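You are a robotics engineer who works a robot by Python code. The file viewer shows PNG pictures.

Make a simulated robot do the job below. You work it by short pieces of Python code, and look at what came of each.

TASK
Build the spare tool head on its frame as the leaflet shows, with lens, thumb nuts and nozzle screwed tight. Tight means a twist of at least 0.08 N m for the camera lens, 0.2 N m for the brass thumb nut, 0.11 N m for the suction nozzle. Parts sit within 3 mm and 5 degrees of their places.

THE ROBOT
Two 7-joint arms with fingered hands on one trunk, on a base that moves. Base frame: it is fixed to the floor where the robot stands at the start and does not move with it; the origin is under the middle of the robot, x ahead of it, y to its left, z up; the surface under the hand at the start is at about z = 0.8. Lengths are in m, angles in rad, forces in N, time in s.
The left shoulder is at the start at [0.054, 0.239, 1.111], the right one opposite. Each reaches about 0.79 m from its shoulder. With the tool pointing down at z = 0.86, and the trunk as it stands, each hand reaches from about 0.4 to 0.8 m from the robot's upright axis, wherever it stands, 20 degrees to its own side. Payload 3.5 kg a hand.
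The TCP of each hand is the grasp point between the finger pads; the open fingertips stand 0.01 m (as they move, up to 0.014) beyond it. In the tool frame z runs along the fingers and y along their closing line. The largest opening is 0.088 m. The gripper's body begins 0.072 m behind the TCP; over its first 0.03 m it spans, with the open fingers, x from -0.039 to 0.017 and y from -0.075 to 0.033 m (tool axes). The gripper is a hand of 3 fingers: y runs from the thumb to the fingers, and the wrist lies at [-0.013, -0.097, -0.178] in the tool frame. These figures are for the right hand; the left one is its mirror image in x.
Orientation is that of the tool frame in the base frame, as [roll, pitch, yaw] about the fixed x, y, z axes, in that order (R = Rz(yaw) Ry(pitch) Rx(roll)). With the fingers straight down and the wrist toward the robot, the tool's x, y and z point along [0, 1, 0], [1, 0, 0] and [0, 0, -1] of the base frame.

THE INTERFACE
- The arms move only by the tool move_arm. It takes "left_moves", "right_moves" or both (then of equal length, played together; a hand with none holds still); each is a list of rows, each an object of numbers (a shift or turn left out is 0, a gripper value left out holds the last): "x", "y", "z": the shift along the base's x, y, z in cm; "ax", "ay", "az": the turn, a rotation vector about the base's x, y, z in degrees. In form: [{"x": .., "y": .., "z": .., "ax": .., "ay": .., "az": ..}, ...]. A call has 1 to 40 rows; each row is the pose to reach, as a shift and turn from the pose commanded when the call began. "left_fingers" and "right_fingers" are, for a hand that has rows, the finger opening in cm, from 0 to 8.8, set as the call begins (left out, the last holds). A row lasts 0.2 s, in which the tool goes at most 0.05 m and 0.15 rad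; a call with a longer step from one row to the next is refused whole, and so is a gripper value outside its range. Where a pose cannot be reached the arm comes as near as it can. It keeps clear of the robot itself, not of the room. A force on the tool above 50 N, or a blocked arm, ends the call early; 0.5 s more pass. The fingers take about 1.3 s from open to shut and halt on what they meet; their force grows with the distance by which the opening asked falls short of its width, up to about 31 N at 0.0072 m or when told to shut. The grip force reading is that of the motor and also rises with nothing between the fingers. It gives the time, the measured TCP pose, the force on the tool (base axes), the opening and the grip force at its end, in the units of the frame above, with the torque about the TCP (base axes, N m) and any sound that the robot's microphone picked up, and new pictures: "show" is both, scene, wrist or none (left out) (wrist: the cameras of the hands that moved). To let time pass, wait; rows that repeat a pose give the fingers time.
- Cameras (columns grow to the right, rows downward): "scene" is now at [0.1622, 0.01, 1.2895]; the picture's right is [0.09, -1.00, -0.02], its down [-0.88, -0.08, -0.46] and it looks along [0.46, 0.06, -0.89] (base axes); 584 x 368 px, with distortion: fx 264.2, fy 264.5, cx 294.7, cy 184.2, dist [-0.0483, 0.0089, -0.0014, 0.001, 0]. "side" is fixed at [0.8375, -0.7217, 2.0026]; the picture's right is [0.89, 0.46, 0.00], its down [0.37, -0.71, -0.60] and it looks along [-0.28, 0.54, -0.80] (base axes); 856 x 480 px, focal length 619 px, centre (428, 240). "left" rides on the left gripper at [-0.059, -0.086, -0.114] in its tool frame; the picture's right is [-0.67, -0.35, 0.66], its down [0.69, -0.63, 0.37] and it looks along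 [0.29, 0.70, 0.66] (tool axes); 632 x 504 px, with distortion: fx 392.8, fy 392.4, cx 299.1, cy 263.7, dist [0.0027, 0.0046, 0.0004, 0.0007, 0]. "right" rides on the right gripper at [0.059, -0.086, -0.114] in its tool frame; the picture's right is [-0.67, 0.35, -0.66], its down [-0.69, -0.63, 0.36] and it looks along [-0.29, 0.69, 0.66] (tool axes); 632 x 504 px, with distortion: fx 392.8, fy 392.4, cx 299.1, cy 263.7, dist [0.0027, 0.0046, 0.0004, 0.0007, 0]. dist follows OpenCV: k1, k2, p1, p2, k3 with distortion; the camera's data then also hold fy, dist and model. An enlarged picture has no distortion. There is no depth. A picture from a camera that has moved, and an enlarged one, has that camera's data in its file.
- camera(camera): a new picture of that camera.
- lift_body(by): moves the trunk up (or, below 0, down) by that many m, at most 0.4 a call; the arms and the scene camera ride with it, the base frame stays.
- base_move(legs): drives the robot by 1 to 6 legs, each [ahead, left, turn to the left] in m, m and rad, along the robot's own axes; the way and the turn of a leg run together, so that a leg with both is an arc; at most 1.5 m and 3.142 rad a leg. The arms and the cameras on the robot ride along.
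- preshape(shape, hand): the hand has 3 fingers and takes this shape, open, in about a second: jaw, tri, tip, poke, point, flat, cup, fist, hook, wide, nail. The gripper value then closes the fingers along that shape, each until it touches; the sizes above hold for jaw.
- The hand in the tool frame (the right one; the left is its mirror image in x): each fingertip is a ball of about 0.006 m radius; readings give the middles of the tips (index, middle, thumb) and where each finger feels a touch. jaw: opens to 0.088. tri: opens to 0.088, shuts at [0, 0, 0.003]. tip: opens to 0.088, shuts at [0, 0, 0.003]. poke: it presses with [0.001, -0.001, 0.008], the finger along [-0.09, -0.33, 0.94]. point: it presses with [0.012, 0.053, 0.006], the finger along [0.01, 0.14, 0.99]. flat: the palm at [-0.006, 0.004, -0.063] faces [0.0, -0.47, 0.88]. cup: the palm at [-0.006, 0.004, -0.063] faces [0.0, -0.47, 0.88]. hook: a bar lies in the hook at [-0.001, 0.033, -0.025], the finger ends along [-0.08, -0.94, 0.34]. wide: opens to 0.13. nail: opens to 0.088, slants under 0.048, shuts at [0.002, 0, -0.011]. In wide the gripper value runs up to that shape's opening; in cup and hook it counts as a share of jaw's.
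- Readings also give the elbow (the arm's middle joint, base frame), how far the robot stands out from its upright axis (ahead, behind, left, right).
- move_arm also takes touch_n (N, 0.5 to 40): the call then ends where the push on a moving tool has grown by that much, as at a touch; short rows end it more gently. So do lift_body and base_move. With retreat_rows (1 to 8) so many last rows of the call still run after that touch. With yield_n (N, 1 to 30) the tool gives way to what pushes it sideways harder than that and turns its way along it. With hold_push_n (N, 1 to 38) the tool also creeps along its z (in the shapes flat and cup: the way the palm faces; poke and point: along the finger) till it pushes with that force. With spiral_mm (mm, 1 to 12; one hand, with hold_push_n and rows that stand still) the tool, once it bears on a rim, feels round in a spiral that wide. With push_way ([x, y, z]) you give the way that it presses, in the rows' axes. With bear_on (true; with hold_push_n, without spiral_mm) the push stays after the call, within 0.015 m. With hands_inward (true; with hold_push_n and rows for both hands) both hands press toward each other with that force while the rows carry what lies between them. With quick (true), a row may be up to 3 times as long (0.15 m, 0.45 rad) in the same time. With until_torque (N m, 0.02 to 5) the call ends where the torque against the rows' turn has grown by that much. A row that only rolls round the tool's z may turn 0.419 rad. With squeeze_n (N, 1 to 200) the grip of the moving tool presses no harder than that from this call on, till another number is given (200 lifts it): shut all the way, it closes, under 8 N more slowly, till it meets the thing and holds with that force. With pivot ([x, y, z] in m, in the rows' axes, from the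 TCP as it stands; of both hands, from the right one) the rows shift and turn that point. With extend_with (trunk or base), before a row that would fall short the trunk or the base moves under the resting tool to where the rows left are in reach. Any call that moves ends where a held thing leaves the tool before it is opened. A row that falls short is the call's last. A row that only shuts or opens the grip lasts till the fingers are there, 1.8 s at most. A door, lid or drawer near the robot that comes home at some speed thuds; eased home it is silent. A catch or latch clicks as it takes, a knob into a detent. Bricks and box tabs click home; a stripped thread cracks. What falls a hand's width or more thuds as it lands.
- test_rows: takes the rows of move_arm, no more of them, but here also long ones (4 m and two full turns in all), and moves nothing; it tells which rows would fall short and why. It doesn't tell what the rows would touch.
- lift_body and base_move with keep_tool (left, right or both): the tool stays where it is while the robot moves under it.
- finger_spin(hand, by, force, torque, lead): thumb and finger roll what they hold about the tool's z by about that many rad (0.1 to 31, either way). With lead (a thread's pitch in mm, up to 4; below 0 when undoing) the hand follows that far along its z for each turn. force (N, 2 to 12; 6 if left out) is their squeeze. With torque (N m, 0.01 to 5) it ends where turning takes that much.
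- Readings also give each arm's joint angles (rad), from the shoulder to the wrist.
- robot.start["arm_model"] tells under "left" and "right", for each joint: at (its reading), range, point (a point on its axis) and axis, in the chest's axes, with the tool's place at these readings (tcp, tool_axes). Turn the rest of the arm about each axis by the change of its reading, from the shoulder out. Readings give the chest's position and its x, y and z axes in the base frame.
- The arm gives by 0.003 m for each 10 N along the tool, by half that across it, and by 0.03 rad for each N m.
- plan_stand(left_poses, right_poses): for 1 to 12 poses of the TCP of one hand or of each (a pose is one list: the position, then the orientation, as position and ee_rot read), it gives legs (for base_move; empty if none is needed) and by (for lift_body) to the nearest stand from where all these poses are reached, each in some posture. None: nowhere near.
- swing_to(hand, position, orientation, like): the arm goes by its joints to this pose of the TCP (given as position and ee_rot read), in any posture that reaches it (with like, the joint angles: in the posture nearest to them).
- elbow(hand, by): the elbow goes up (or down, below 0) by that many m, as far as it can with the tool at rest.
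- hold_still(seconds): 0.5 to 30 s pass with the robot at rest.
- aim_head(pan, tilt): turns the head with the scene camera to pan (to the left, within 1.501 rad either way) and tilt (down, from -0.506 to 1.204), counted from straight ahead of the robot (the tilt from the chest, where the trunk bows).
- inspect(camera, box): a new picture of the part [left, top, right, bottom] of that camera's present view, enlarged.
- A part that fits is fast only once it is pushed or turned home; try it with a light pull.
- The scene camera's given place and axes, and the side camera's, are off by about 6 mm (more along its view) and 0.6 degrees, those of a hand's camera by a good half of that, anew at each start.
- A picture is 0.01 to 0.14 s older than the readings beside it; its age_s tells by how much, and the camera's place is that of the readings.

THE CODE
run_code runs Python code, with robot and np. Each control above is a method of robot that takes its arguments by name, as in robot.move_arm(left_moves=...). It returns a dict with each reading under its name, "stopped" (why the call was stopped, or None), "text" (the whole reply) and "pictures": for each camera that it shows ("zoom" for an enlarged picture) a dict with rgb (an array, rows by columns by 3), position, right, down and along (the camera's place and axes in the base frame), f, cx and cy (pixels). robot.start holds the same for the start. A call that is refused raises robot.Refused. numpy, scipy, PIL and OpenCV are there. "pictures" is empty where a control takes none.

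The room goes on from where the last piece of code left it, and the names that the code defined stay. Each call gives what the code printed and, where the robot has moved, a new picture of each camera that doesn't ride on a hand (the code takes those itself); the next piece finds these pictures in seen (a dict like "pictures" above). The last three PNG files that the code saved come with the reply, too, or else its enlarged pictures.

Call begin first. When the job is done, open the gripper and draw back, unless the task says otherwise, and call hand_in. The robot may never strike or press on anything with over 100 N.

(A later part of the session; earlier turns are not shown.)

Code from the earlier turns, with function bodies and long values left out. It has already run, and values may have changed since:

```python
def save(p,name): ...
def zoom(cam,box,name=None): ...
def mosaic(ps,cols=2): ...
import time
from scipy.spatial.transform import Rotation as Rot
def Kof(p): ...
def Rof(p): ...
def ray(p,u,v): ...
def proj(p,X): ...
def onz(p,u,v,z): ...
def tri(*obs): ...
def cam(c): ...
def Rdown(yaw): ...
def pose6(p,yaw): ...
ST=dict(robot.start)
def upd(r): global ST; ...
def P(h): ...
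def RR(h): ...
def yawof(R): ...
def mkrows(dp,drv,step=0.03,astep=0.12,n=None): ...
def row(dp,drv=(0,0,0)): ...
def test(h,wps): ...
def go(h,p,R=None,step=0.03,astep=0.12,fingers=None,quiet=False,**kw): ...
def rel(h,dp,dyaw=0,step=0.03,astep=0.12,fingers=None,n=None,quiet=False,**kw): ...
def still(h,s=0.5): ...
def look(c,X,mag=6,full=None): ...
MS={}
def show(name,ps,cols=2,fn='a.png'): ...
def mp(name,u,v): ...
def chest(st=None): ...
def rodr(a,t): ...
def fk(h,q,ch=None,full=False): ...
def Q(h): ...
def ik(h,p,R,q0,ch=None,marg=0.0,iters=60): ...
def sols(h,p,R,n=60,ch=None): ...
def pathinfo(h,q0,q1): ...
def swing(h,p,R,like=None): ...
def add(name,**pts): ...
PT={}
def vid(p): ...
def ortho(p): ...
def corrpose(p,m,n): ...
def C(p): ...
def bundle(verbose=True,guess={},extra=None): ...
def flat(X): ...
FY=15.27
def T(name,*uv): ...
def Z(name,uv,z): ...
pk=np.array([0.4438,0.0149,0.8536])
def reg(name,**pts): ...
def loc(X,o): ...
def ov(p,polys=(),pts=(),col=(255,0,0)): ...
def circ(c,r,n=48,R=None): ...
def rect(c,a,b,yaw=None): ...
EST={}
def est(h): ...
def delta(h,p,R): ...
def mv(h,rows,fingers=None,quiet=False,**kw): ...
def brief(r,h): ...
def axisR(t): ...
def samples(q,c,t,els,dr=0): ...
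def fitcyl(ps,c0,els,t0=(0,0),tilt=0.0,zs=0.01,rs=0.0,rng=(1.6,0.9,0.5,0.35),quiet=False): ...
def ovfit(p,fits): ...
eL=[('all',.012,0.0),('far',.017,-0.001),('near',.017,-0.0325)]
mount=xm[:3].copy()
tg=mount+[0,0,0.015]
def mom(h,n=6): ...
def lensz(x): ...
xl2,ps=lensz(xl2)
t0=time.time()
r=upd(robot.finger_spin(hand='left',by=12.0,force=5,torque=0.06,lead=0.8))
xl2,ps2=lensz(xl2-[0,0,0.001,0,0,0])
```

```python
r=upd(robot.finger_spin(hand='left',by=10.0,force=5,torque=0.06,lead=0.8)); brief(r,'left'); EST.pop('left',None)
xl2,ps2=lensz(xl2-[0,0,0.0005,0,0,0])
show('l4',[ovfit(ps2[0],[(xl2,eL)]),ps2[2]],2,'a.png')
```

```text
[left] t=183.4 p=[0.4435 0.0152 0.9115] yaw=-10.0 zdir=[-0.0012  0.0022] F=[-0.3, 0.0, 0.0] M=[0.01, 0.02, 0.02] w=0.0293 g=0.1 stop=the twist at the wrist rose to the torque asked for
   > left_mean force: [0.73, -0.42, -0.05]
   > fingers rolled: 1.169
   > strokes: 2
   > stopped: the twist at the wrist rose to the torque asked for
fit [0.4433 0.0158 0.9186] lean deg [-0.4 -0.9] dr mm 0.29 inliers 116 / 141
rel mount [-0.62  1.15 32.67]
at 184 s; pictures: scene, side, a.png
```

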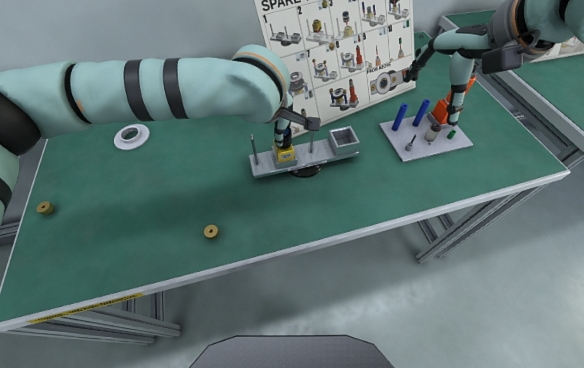

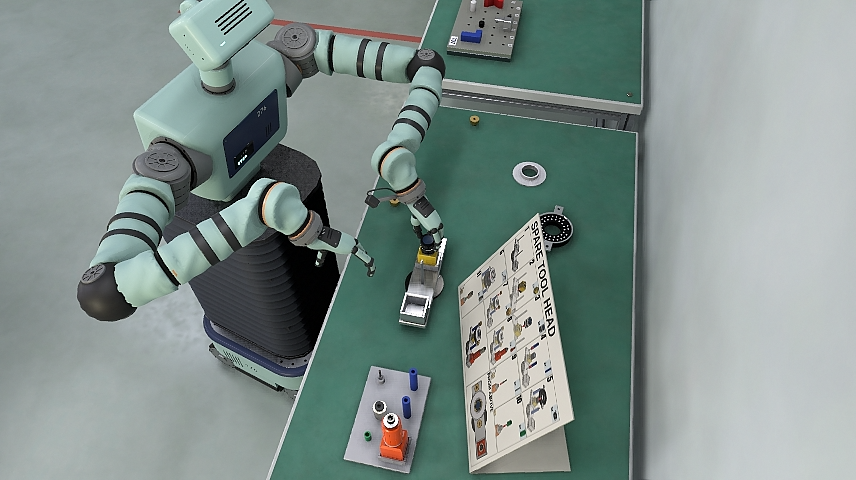

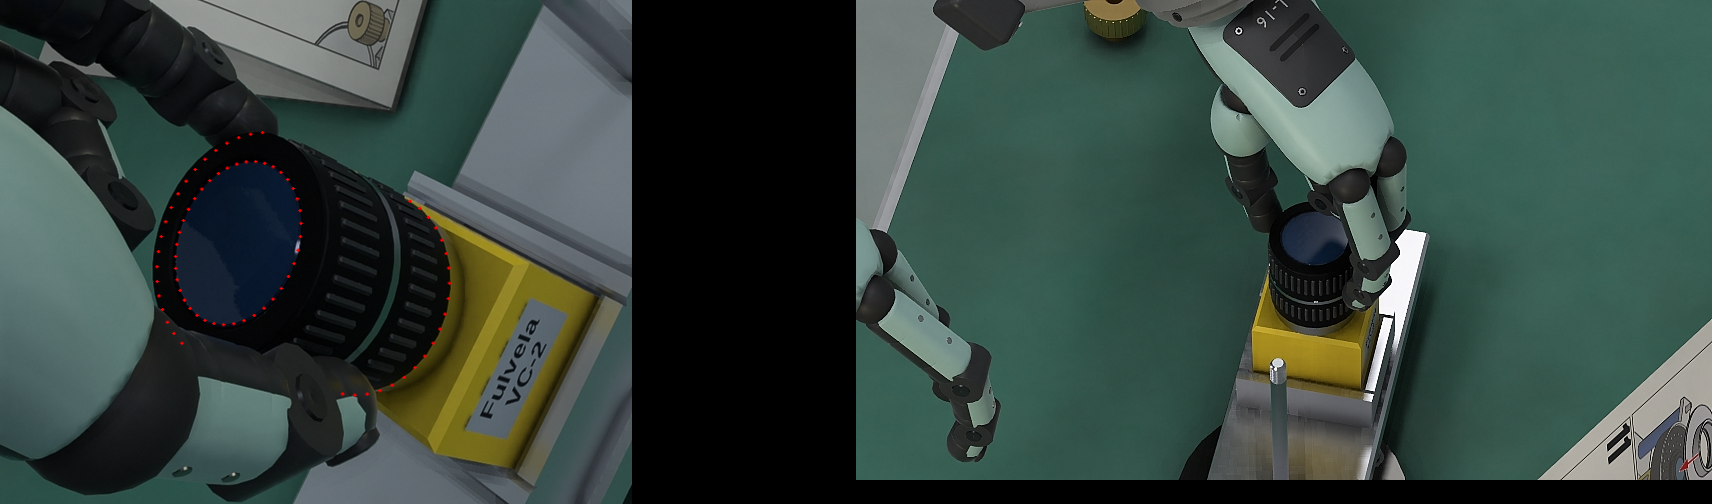

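```python
rel('left',[0,0,0],n=2,fingers=5.0,quiet=True)
upd(robot.preshape(shape='tri',hand='left'))
go('left',[0.4442,0.0152,0.909],-10,step=0.004,fingers=5.0,quiet=True)
def mom(h,n=6,v=True):
    M=[];F=[]
    for i in range(n):
        r=upd(robot.hold_still(seconds=0.5)); M.append(r[h+'_moment']);F.append(r[h+'_mean force'])
    if v: print('  yaw %.1f'%yawof(RR(h)),'mean M',np.mean(M,0).round(3),'F',np.mean(F,0).round(1))
    return np.mean(M,0)
m0=mom('left',8)
rel('left',[0,0,0],n=2,fingers=0,squeeze_n=12)
mom('left',6)
def tighten(h,target,m0,dstep=2.0,maxn=14):
    for i in range(maxn):
        r=rel(h,[0,0,0],-dstep,n=2,quiet=True)
        if 'sound' in r['text'] or 'crack' in r['text']: print(r['text']); break
        m=mom(h,5)
        if m[2]-m0[2]>target: break
    return m
m=tighten('left',0.125,m0)
```

```text
yaw -10.0 mean M [ 0.009  0.004 -0.004] F [-0.1 -0.   0. ]
[left] t=192.3 p=[0.4431 0.0144 0.9066] yaw=-10.0 zdir=[-0.0014  0.0013] F=[0.5, -0.7, 0.4] M=[-0.01, -0.04, -0.01] w=0.0255 g=11.5 stop=None
   > left_mean force: [0.38, -0.09, -0.07]
   > left_touch: [[-0.0053, 0.015, 0.004], [0.0069, 0.015, 0.0024], [-0.0001, -0.0166, 0.0034]]
  yaw -10.0 mean M [-0.012 -0.007 -0.023] F [ 0.6 -0.4 -0. ]
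  yaw -11.8 mean M [-0.006 -0.048  0.018] F [ 1.  -0.2  0.1]
  yaw -14.2 mean M [ 0.008 -0.026  0.016] F [-0.2 -0.4 -0.2]
  yaw -15.8 mean M [-0.006 -0.024  0.104] F [ 0.3 -0.5  0.1]
  yaw -17.9 mean M [-0.006 -0.052  0.1  ] F [ 1.3 -0.6 -0.2]
  yaw -19.9 mean M [-0.006 -0.024  0.116] F [ 0.3 -0.5  0. ]
  yaw -21.9 mean M [-0.008 -0.046  0.122] F [ 1.7 -0.7 -0.1]
at 215 s; pictures: scene, side
```

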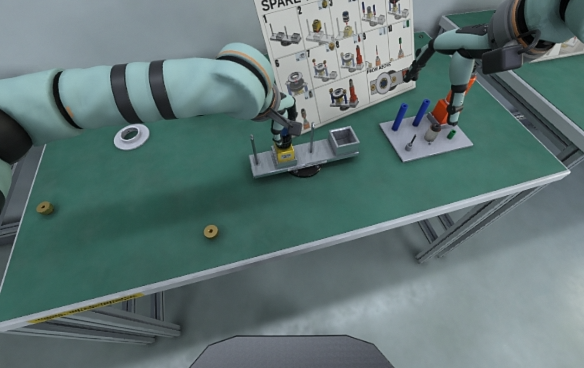

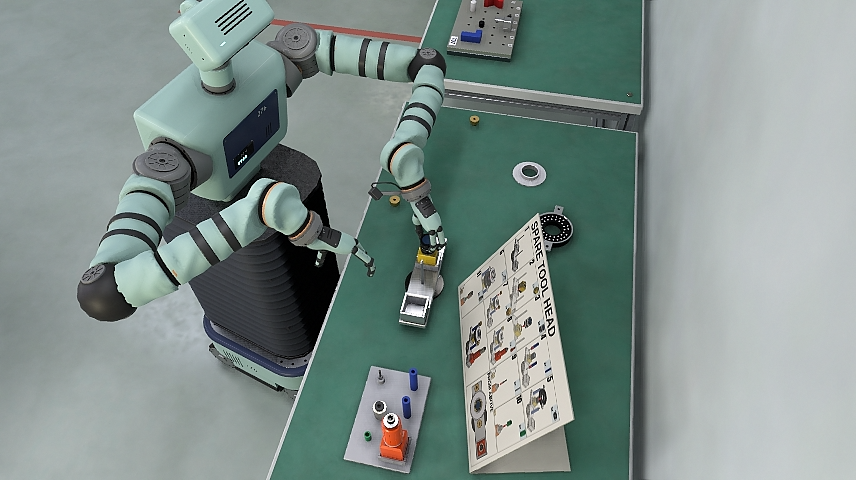

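```python
rel('left',[0,0,0],-1.5,n=2,quiet=True)
mom('left',10)
rel('left',[0,0,0],2.5,n=3,quiet=True); mom('left',4)
rel('left',[0,0,0],n=2,fingers=5.0,quiet=True)
go('left',[0.4442,0.0152,0.96],-15,step=0.012,quiet=True)
a=look('left',mount,2.5)
go('left',[0.40,0.16,0.99],-30,quiet=True)
show('l5',[a,look('left',mount,4),look('scene',mount,6),look('side',mount,6)],2,'a.png')
```

```text
yaw -23.4 mean M [-0.003 -0.012  0.134] F [ 0.  -0.5  0.1]
  yaw -21.0 mean M [-0.015 -0.028  0.085] F [ 0.5 -1.   0.1]
at 228 s; pictures: scene, side, a.png
```

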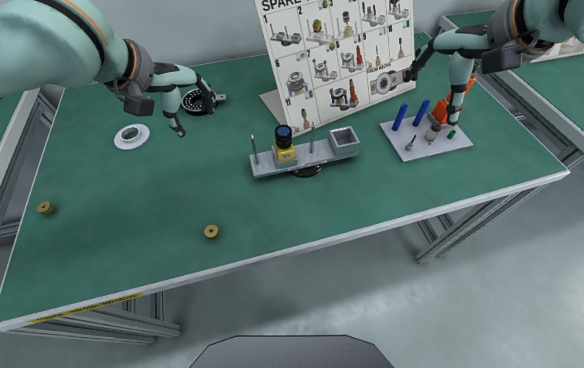

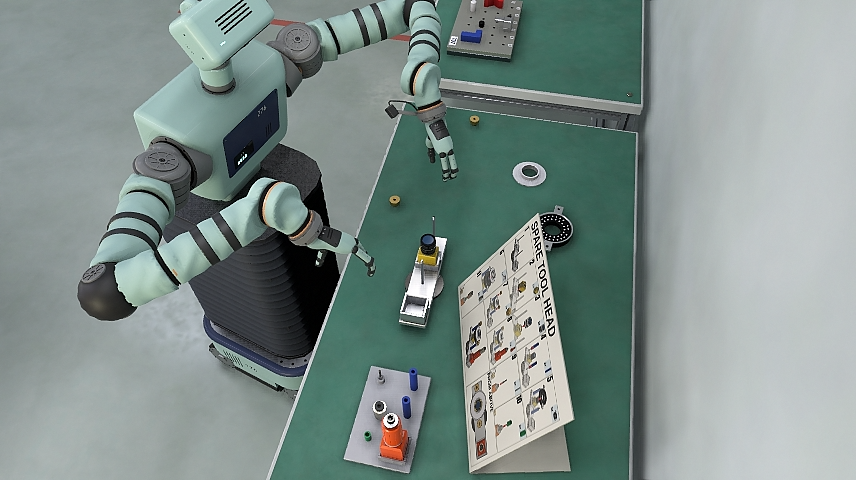

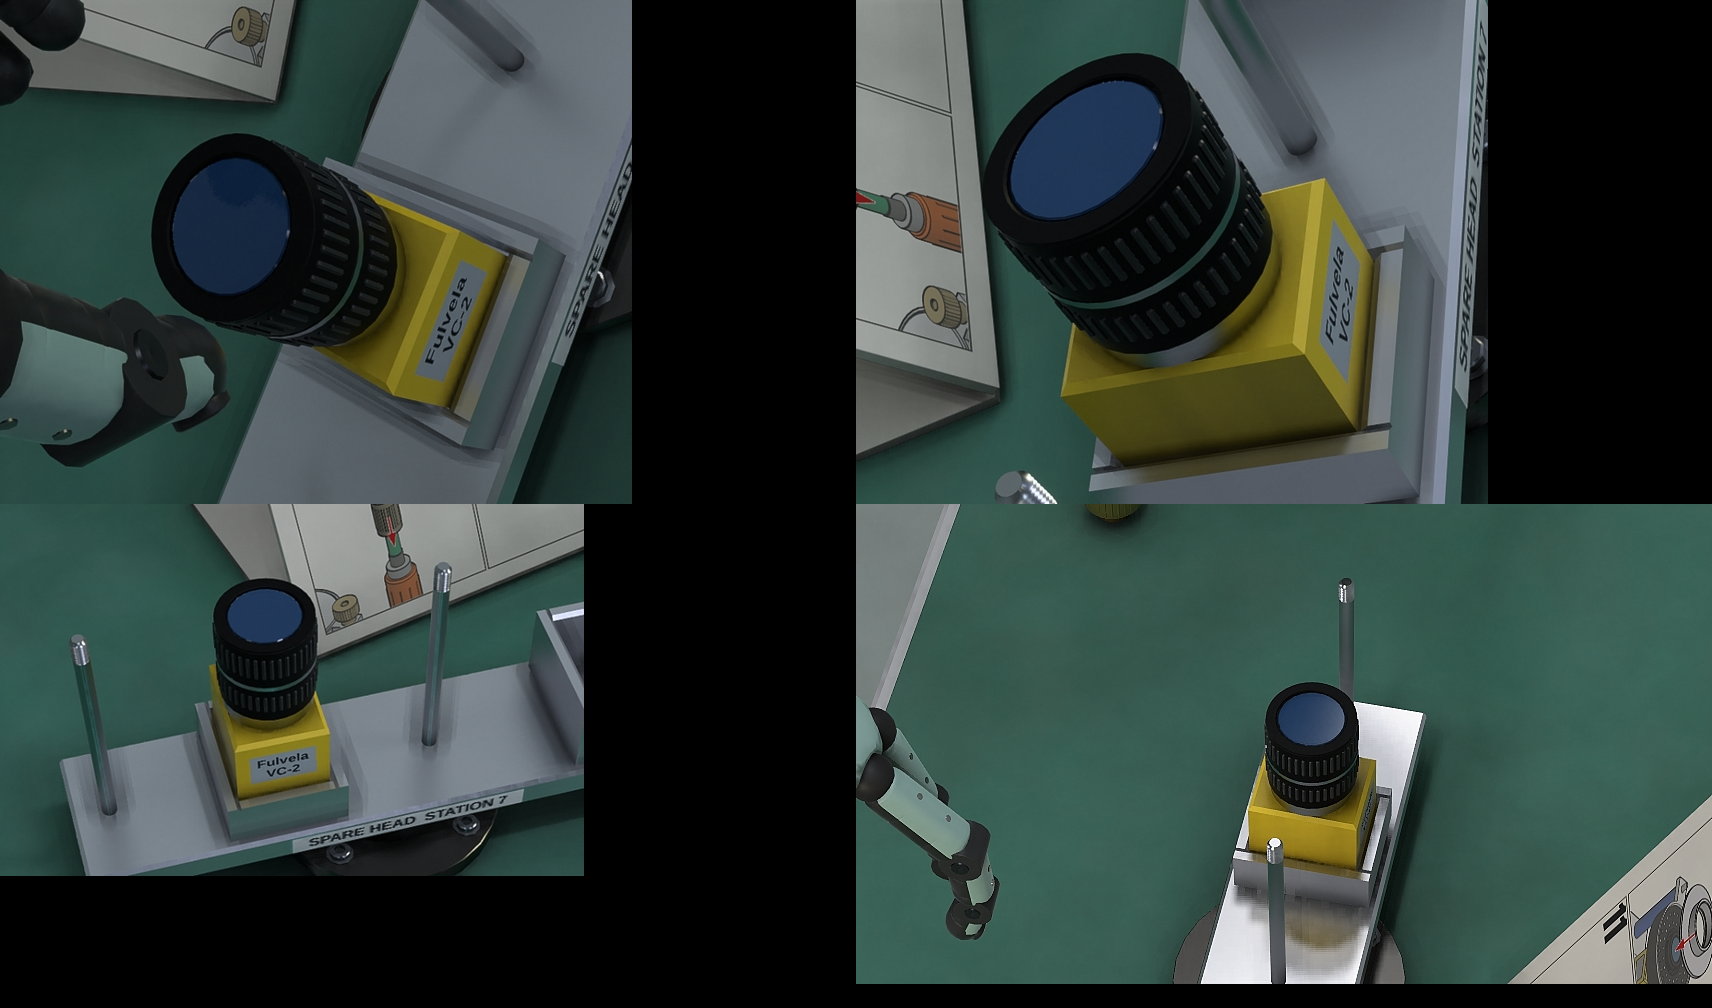

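```python
reg('l5',BL=(1089,491),FL=(1388,447),FR=(1404,226),rodL=(1010,486))
cs=np.array([Z('l5',a,0.8785) for a in [(1061,395),(1305,358),(1325,178)]])
print([loc(c,pk) for c in cs])
for i in range(2):
    d=cs[i+1]-cs[i]; print(np.linalg.norm(d),(np.degrees(np.arctan2(d[1],d[0]))-FY+45)%90-45)
go('left',[0.36,0.28,1.0],-20,quiet=True)
sp1=np.array([0.556,-0.27,0.89]); sp2=np.array([0.572,-0.328,0.89])
test('right',[([0.54,-0.26,0.97],15),([sp1[0],sp1[1],0.875],15),([sp2[0],sp2[1],0.875],15),([0.586,-0.40,0.93],15),([0.586,-0.40,1.0],15)])
test('right',[([0.54,-0.26,0.97],-15),([sp1[0],sp1[1],0.875],-15),([sp2[0],sp2[1],0.875],-15),([0.586,-0.40,0.93],-15),([0.586,-0.40,1.0],-15)])
go('right',[0.33,-0.36,1.1],0,quiet=True)
r=upd(robot.aim_head(pan=-0.25,tilt=0.75))
tr=np.array([0.55,-0.33,0.86])
show('t1',[look('scene',tr,4),look('side',tr,4),look('right',tr,2)],2,'a.png')
```

```text
reg left [-0.2 -0.6  0.9 -0.4  2.2 -1.7] res px [ 0.1  0.7  0.2  0.5  0.4 -0.6 -0.6 -0.8]
[array([21.03, 16.32, 24.9 ]), array([-20.95,  18.11,  24.9 ]), array([-21.39, -16.57,  24.9 ])]
0.04202310535236953 -2.443517050781253
0.03468203748133147 -0.7287668509403886
every row is in reach
right fingertips at the last pose, as now bent (base frame): [[0.632, -0.382, 0.998], [0.636, -0.396, 0.997], [0.537, -0.413, 0.998]]
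every row is in reach
right fingertips at the last pose, as now bent (base frame): [[0.634, -0.408, 0.998], [0.632, -0.421, 0.997], [0.537, -0.387, 0.998]]
at 233 s; pictures: scene, side, a.png
```

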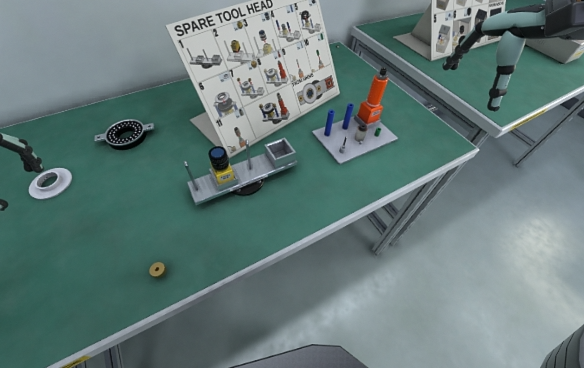

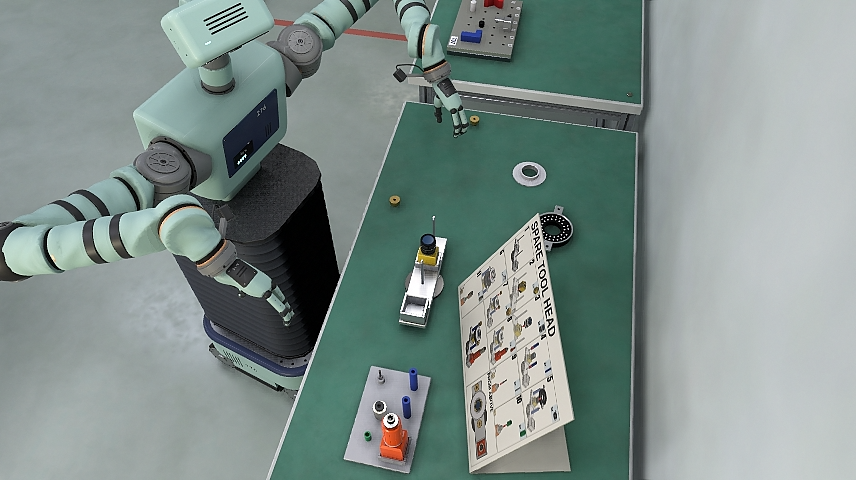

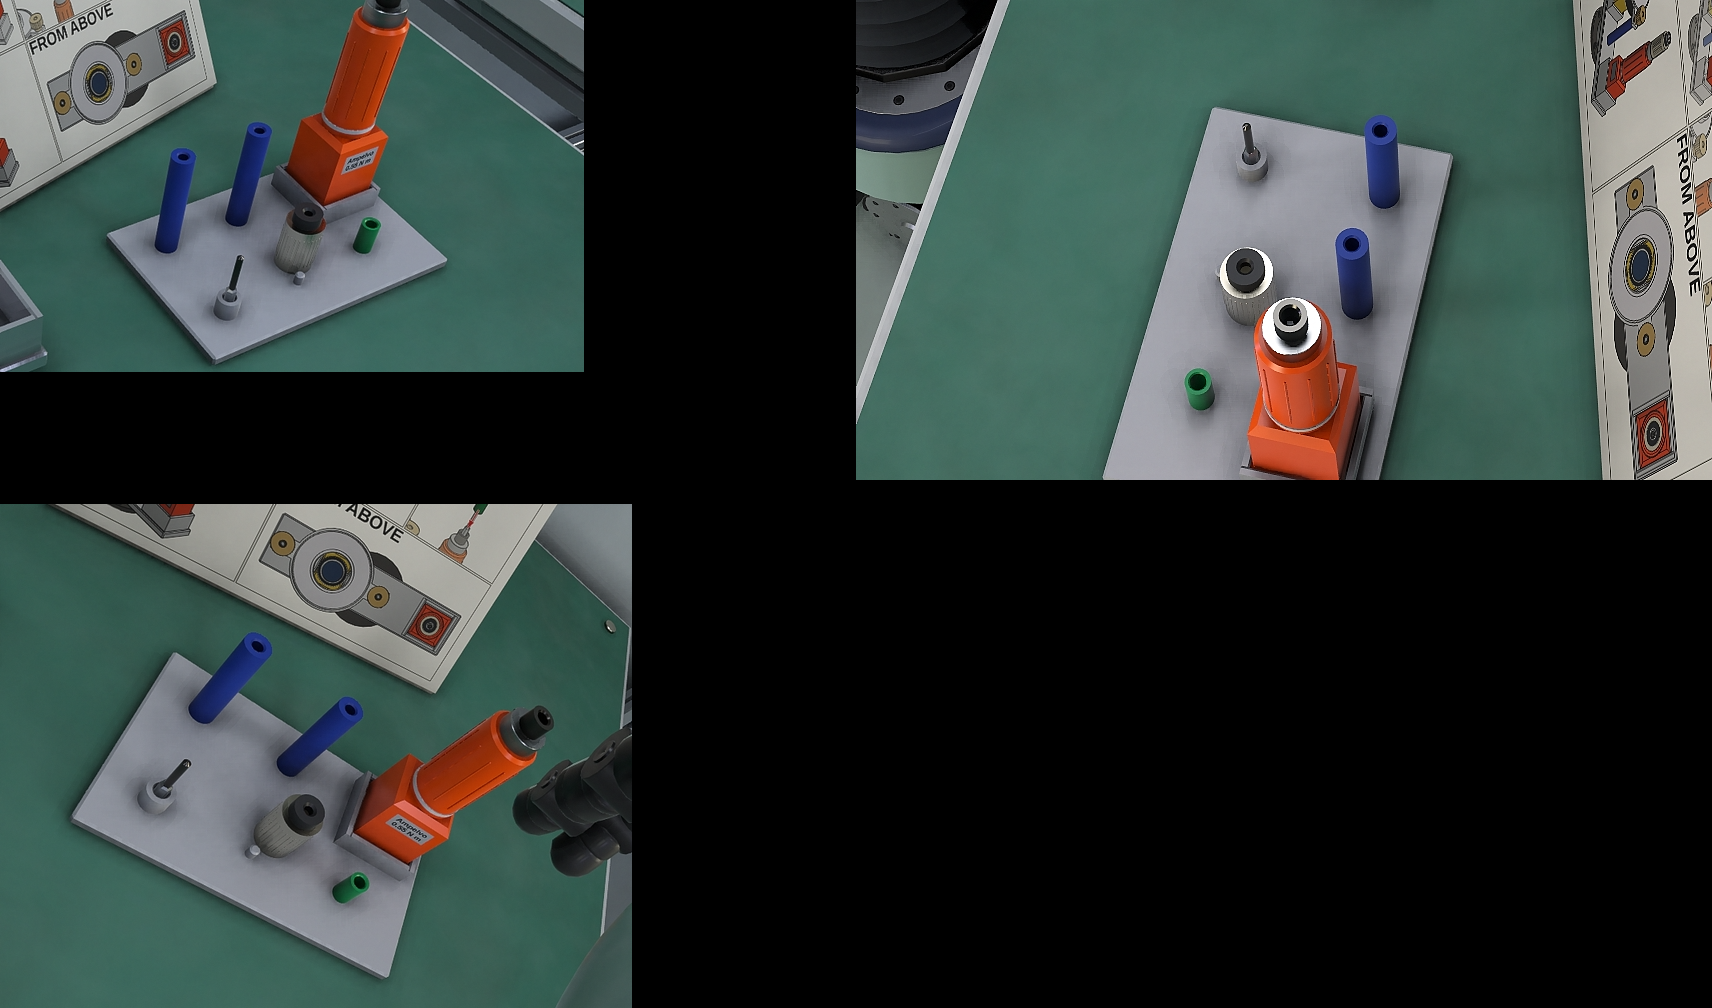

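```python
add('t1',sp1=(183,156),sp2=(259,130),noz=(308,213),slv=(371,223),bit=(241,257),trBL=(108,237),trFL=(215,359))
add('t1',sp1=(1380,130),sp2=(1352,244),noz=(1245,267),slv=(1198,380),bit=(1247,125),drv=(1290,315),trBL=(1452,154),trFL=(1214,108))
add('t1',sp1=(258,646),sp2=(350,709),noz=(307,811),slv=(359,882),bit=(188,762),drv=(543,716),trBL=(175,653),trFL=(72,818))
add('l1',nut2=(915,109)); add('l1',nut2=(614,677))
bundle(extra=flat)
```

```text
rms px 0.6495583925486897 view noise rms [0.2116 0.2328 0.1651 0.792  0.6012 0.781 ]
left [ 1.1 -0.9  0.6  1.9 -0.5 -2. ] +- [1.4 1.1 1.4 2.6 2.2 2.4]
right [ 1.2 -0.4  0.3  3.3 -1.1  4.9] +- [1.5 1.1 1.4 2.8 2.3 2.5]
scene [4.8 2.6 2.3 0.3 5.5 5.8] +- [2.7 2.9 2.4 4.9 4.3 3.8]
side [ 1.1 -3.5 -2.1  5.3 -9.   4.5] +- [4.8 4.6 4.1 3.4 3.5 3.7]
BL [0.4634 0.0433 0.8537] [0.5 0.5 2.3]
BL2 [ 0.4986 -0.086   0.8658] [0.6 0.6 2.3]
BR [0.4751 0.0004 0.8536] [0.5 0.5 2.3]
BR2 [ 0.5125 -0.1367  0.8658] [0.7 0.7 2.3]
FL [0.4125 0.0292 0.8537] [0.5 0.5 2.3]
FL2 [ 0.4477 -0.0997  0.8658] [0.6 0.6 2.3]
FR [ 0.4243 -0.0137  0.8537] [0.5 0.5 2.3]
FR2 [ 0.4617 -0.1504  0.8658] [0.6 0.7 2.3]
bit [ 0.4887 -0.2836  0.8618] [1.1 1.  3. ]
drv [ 0.5844 -0.3943  0.9744] [1.4 1.3 2.7]
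noz [ 0.5236 -0.3458  0.8549] [1.2 1.2 3. ]
nut1 [0.2768 0.1519 0.8287] [35.8 55.6 75.1]
nut2 [0.327  0.5234 0.8227] [2.3 4.7 5. ]
rodL [0.4276 0.0747 0.9255] [0.5 0.5 2.2]
rodR [ 0.4602 -0.0448  0.9255] [0.5 0.5 2.2]
slv [ 0.5266 -0.3989  0.8348] [1.4 1.3 3.2]
sp1 [ 0.5562 -0.2655  0.8879] [1.1 1.1 2.9]
sp2 [ 0.5721 -0.3232  0.8877] [1.2 1.2 3. ]
trBL [ 0.5763 -0.2295  0.8107] [1.2 1.2 3.2]
trFL [ 0.4526 -0.2634  0.8106] [1.1 1.  3.2]
at 233 s; pictures: none, as the robot has not moved
```

```python
sp1=PT['sp1'].copy(); sp2=PT['sp2'].copy(); rodL=PT['rodL'].copy(); rodR=PT['rodR'].copy()
upd(robot.preshape(shape='tri',hand='right'))
go('right',[0.50,-0.27,1.03],10,fingers=3.4,quiet=True)
go('right',[sp1[0],sp1[1],0.93],10,step=0.02)
print(ST['right_fingertips'])
eS=[('all',.0035,0.0),('far',.007,0.0),('sil',.007,-0.005,-0.07),('near',.007,-0.077)]
ps=[look('right',sp1-[0,0,.03],2.5),look('scene',sp1-[0,0,.03],6),look('side',sp1-[0,0,.03],6)]
xs=fitcyl(ps,sp1,eS,tilt=0.02,rs=0.0005)
show('p1',[ovfit(p,[(xs,eS)]) for p in ps],2,'a.png')
```

```text
[right] t=237.2 p=[ 0.5556 -0.2665  0.9291] yaw=10.2 zdir=[ 0.0003 -0.005 ] F=[-0.1, -0.8, -0.4] M=[-0.01, 0.0, -0.02] w=0.035 g=0.1 stop=None
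[[0.0074, 0.0236, 0.0028], [-0.0065, 0.023, 0.0032], [0.0003, -0.023, 0.0026]]
fit [ 0.5559 -0.2653  0.8883] lean deg [-0.1 -0.1] dr mm 0.66 inliers 205 / 246
at 237 s; pictures: scene, side, a.png
```

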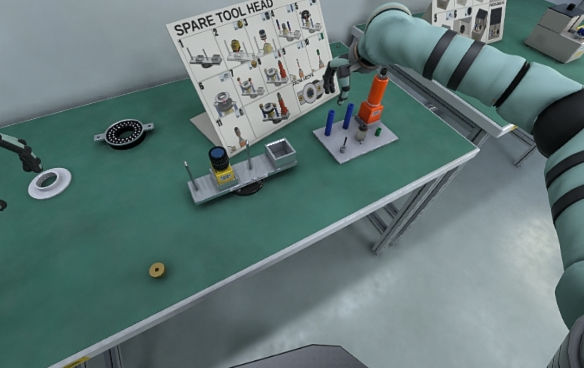

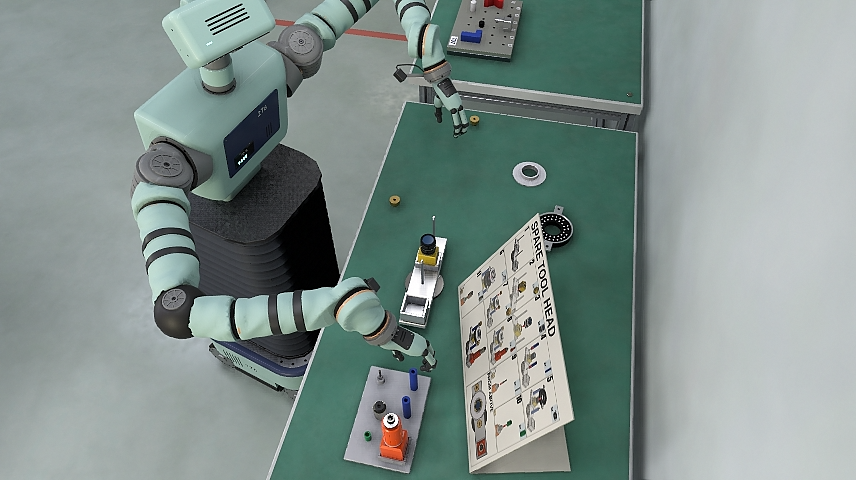

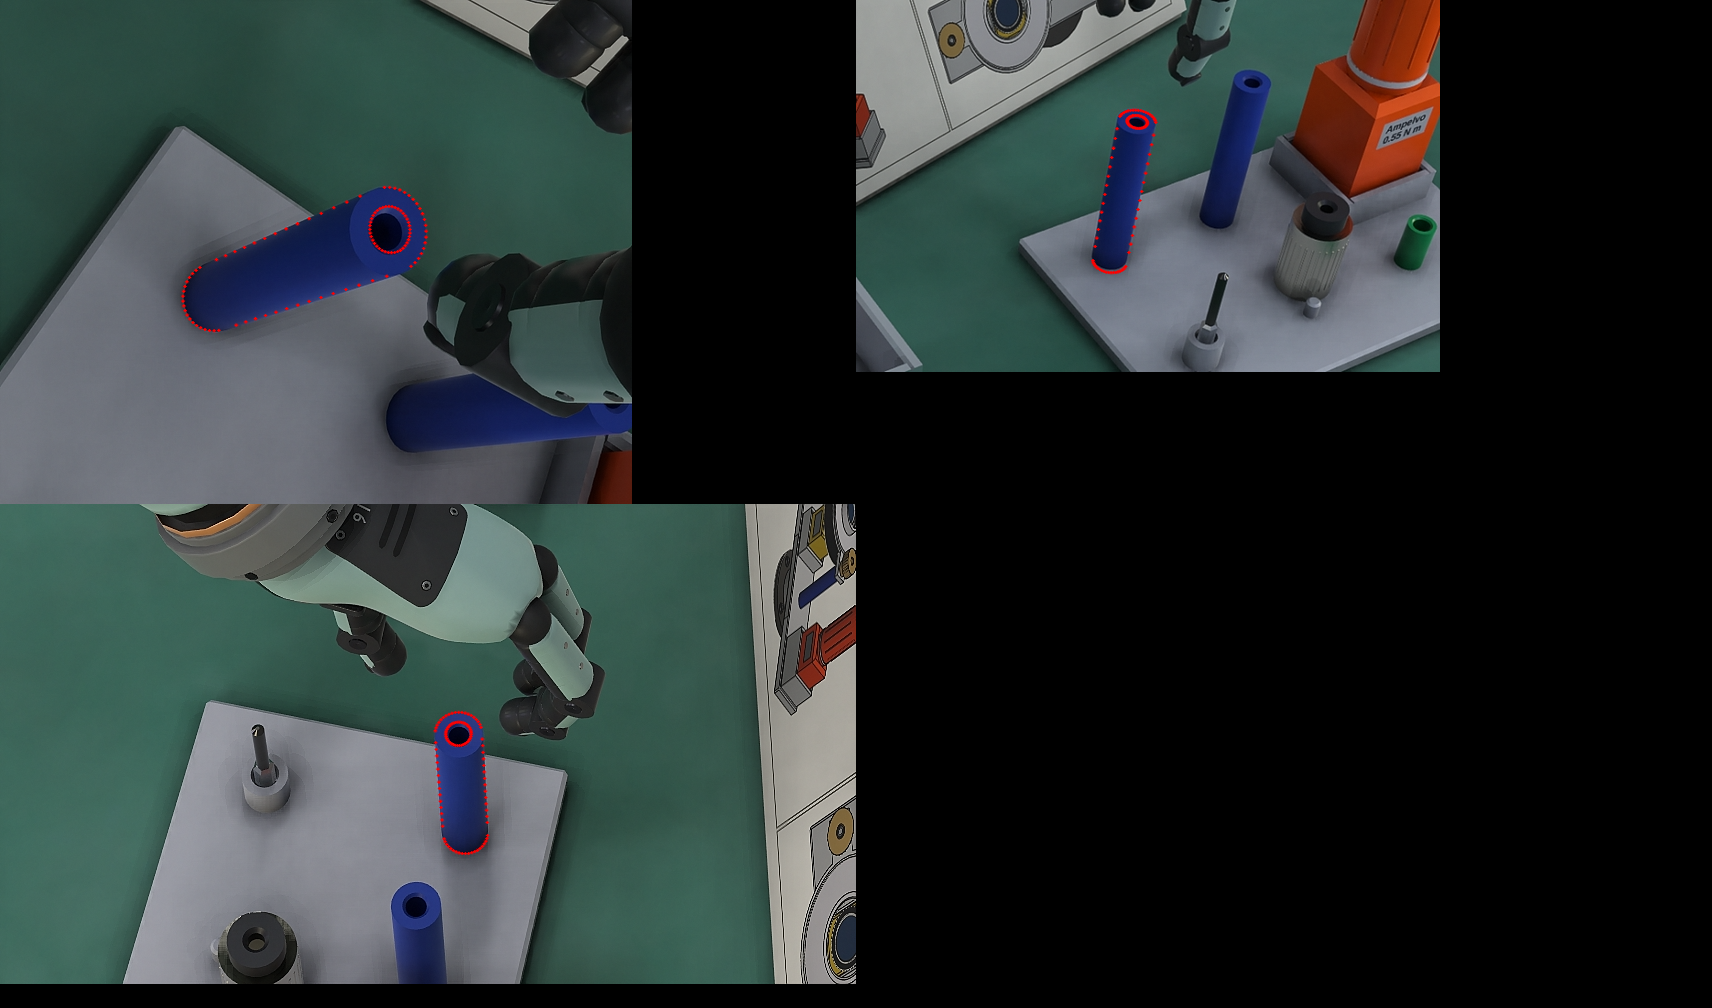

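```python
eS=[('all',.0041,0.0),('far',.0076,0.0),('sil',.0076,-0.005,-0.07),('near',.0076,-0.077)]
def ty(h): return est(h)[1].as_matrix()[:,1]
def tx(h): return est(h)[1].as_matrix()[:,0]
g=xs[:3]-0.0005*ty('right')
go('right',[g[0],g[1],0.878],10,step=0.01,touch_n=4,fingers=2.8)
rel('right',[0,0,0],n=2,fingers=0,squeeze_n=7); print(ST['right_fingertips'])
rel('right',[0,0,0],n=2,fingers=0,squeeze_n=12,quiet=True)
rel('right',[0,0,0.03],step=0.005)
c=P('right')+[0,0,0.0103]
ps=[look('right',c-[0,0,.03],2.),look('scene',c-[0,0,.03],6),look('side',c-[0,0,.03],6)]
xs=fitcyl(ps,c,eS,tilt=0.05,rs=0.0001)
show('p1',[ovfit(p,[(xs,eS)]) for p in ps],2,'a.png')
```

```text
[right] t=239.7 p=[ 0.5584 -0.2654  0.8788] yaw=10.2 zdir=[ 0.0015 -0.0048] F=[0.7, -0.3, 0.4] M=[0.0, -0.02, 0.02] w=0.025 g=0.0 stop=None
[right] t=241.1 p=[ 0.5583 -0.2652  0.8788] yaw=10.2 zdir=[ 0.0015 -0.0048] F=[-0.1, 0.1, 0.5] M=[0.01, 0.01, 0.01] w=0.0085 g=7.2 stop=None
   > right_mean force: [-0.02, 0.05, 0.08]
   > right_touch: [[0.0049, 0.0081, 0.005], [-0.0052, 0.009, 0.0028], [-0.0005, -0.0064, 0.0026]]
[[0.0086, 0.0107, 0.0035], [-0.0064, 0.012, 0.0031], [-0.0001, -0.0099, 0.0028]]
[right] t=243.2 p=[ 0.5564 -0.2648  0.907 ] yaw=10.2 zdir=[ 0.0015 -0.0048] F=[-0.6, -0.2, 0.1] M=[-0.01, 0.0, -0.01] w=0.0088 g=12.2 stop=None
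   > right_touch: [[0.0046, 0.0075, 0.0039], [-0.0055, 0.0078, 0.0032], [-0.0009, -0.0063, 0.0017]]
fit [ 0.5575 -0.2656  0.9167] lean deg [1.  0.1] dr mm 0.10 inliers 118 / 148
at 243 s; pictures: scene, side, a.png
```

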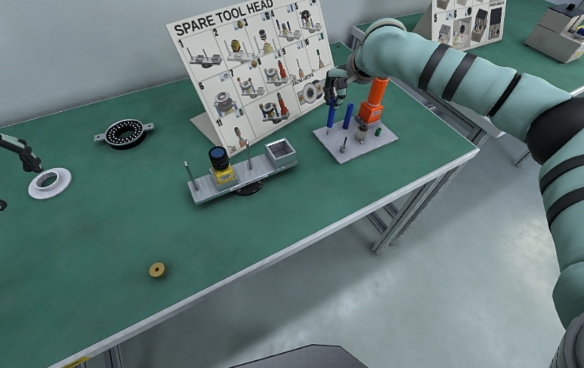

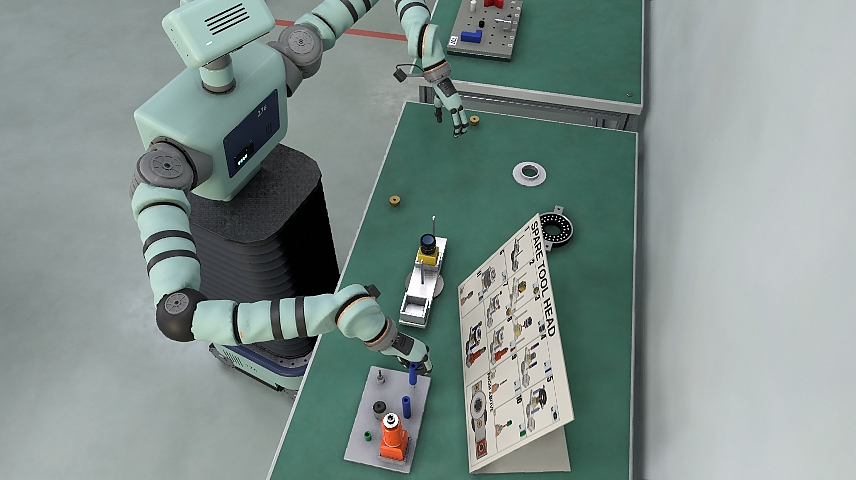

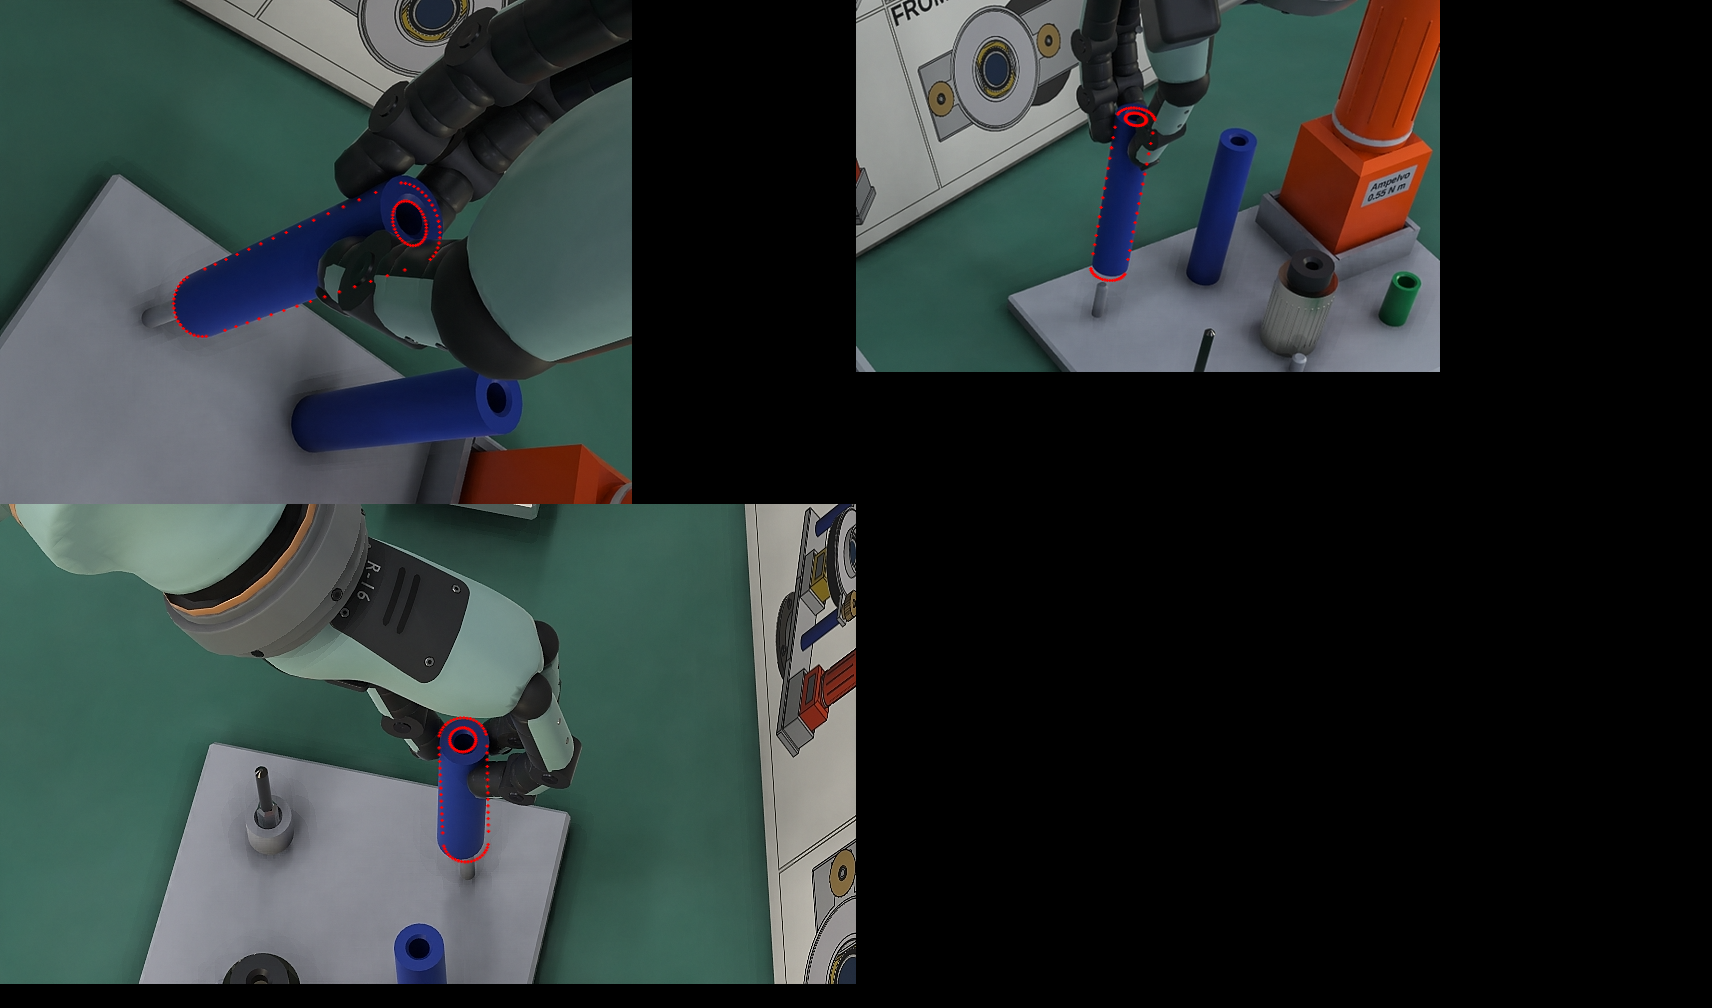

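```python
rel('right',[0,0,0.12],quiet=True)
go('right',[rodL[0],rodL[1],1.03],25,step=0.025,quiet=True)
go('right',[rodL[0],rodL[1],1.005],25,step=0.01)
r=upd(robot.aim_head(pan=0.0,tilt=0.75))
def views(h,c,m=2.,other=None):
    ps=[look(h,c,m),look('scene',c,6),look('side',c,6)]
    if other: ps.append(look('left' if h=='right' else 'right',c,other))
    return ps
ps=views('right',rodL+[0,0,0.035],2.,2.5)
show('p2',ps,2,'a.png')
```

```text
[right] t=249.6 p=[0.4278 0.0742 1.0045] yaw=25.1 zdir=[0.0019 0.002 ] F=[0.1, -0.2, 0.8] M=[-0.03, 0.01, -0.01] w=0.0085 g=12.5 stop=None
   > right_touch: [[0.0047, 0.007, 0.0029], [-0.0068, 0.0096, 0.0031], [-0.0006, -0.0058, 0.0017]]
out of view left [0.4276 0.0747 0.9605] 477.3895521286271 -20.755758530002936
at 251 s; pictures: scene, side, a.png
```

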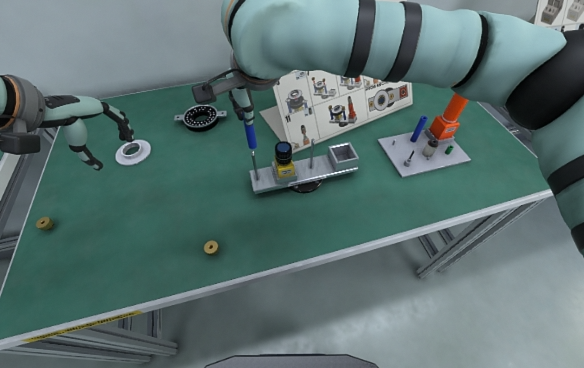

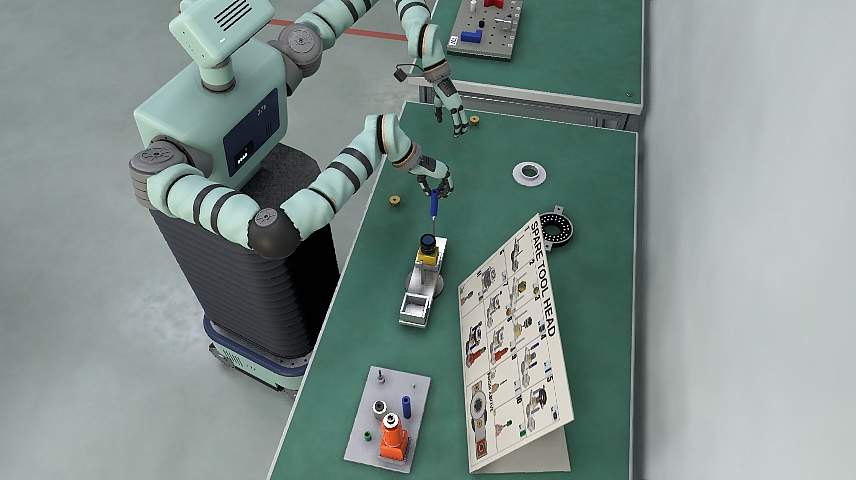

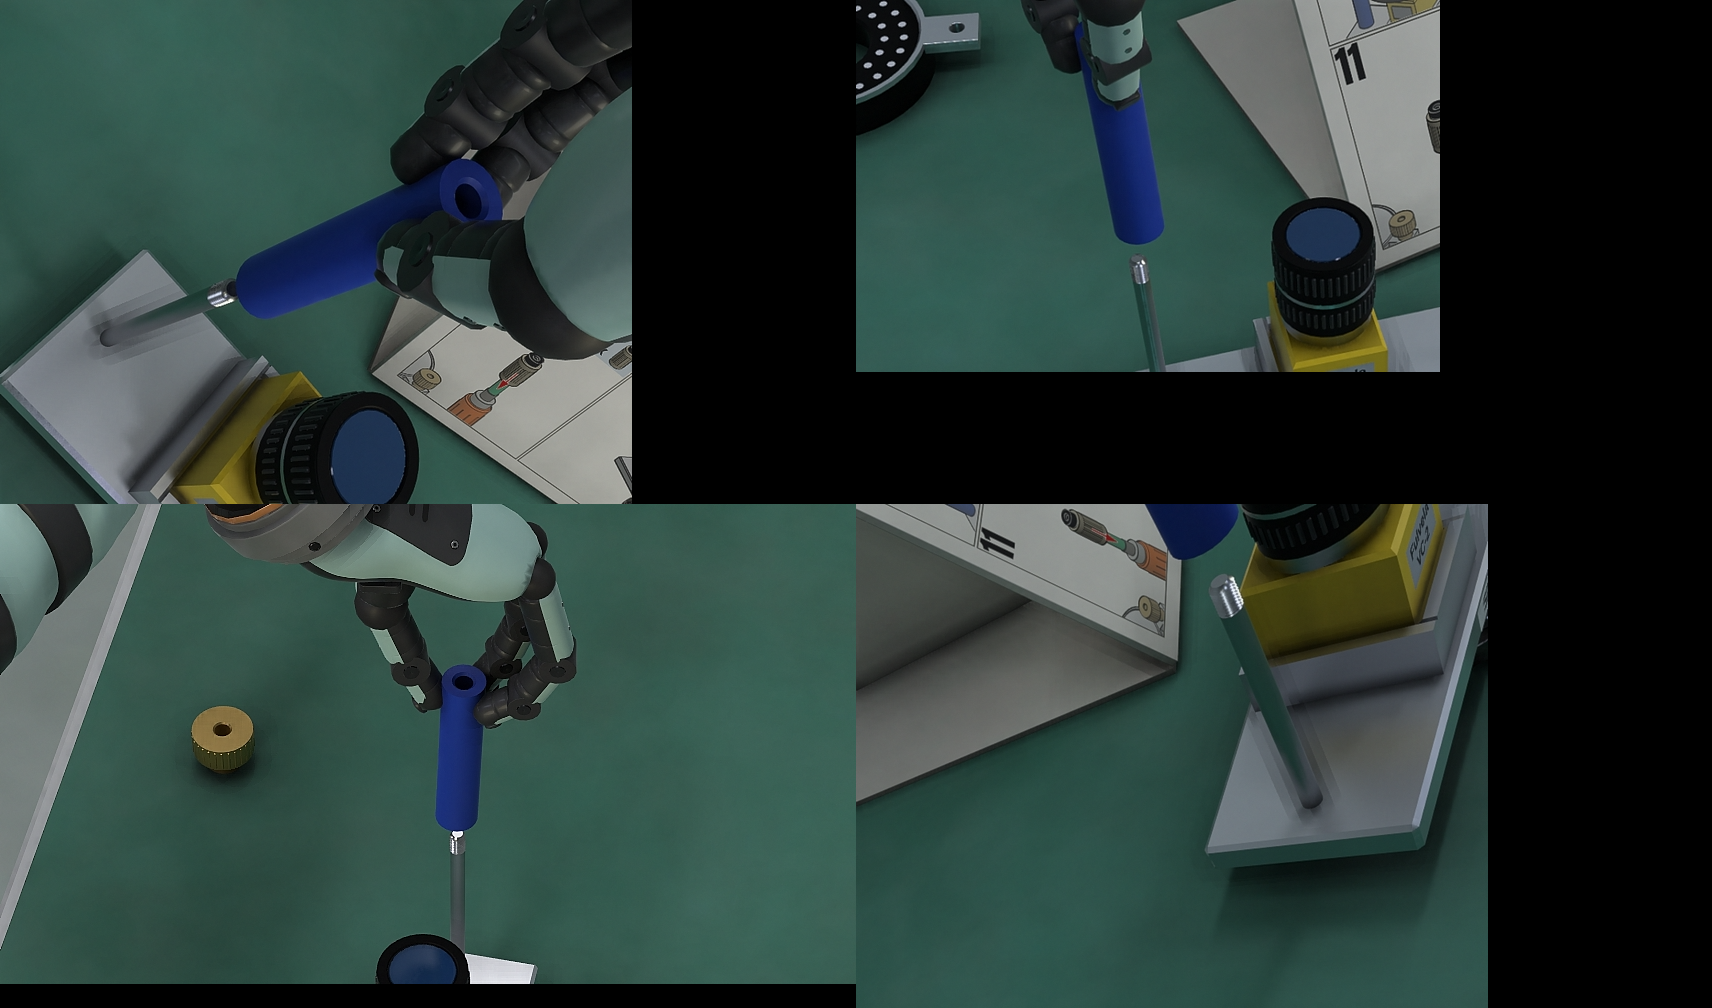

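```python
def pin(name,X,*uvs):
    for u,v in uvs:
        p,a,b=mp(name,u,v); d=np.array([a,b])-proj(C(p),X)[0]; p['cx']+=d[0]; p['cy']+=d[1]
        print('pin',p['cam'],(d/p['f']*np.linalg.norm(X-p['position'])*1000).round(2),'mm')
pin('p2',rodL,(231,290),(1138,259),(457,833),(1221,580))
top=T('p2',(470,197),(463,682))
ps=MS['p2'][0]
xs=fitcyl(ps,top,eS,t0=(0.035,0.02),tilt=0.05,rs=0.0001,rng=(2.5,1.6,0.9,0.5,0.35))
show('tmp',[ovfit(p,[(xs,eS)]) for p in ps],2,'a.png')
def endp(x,L): return x[:3]+axisR(x[3:5]).apply([0,0,-L])
print('bottom-rod',(endp(xs,0.077)-rodL)*1000)
```

```text
pin right [-2.61  1.04] mm
pin scene [0.08 0.79] mm
pin side [ 0.01 -0.18] mm
pin left [0.51 0.76] mm
[0.4311 0.0736 1.0138] [0.3 0.3]
fit [0.4296 0.0737 1.0159] lean deg [0.6 0.8] dr mm 0.13 inliers 179 / 210
bottom-rod [ 1.1825 -2.0389 13.3887]
at 251 s; pictures: a.png
```

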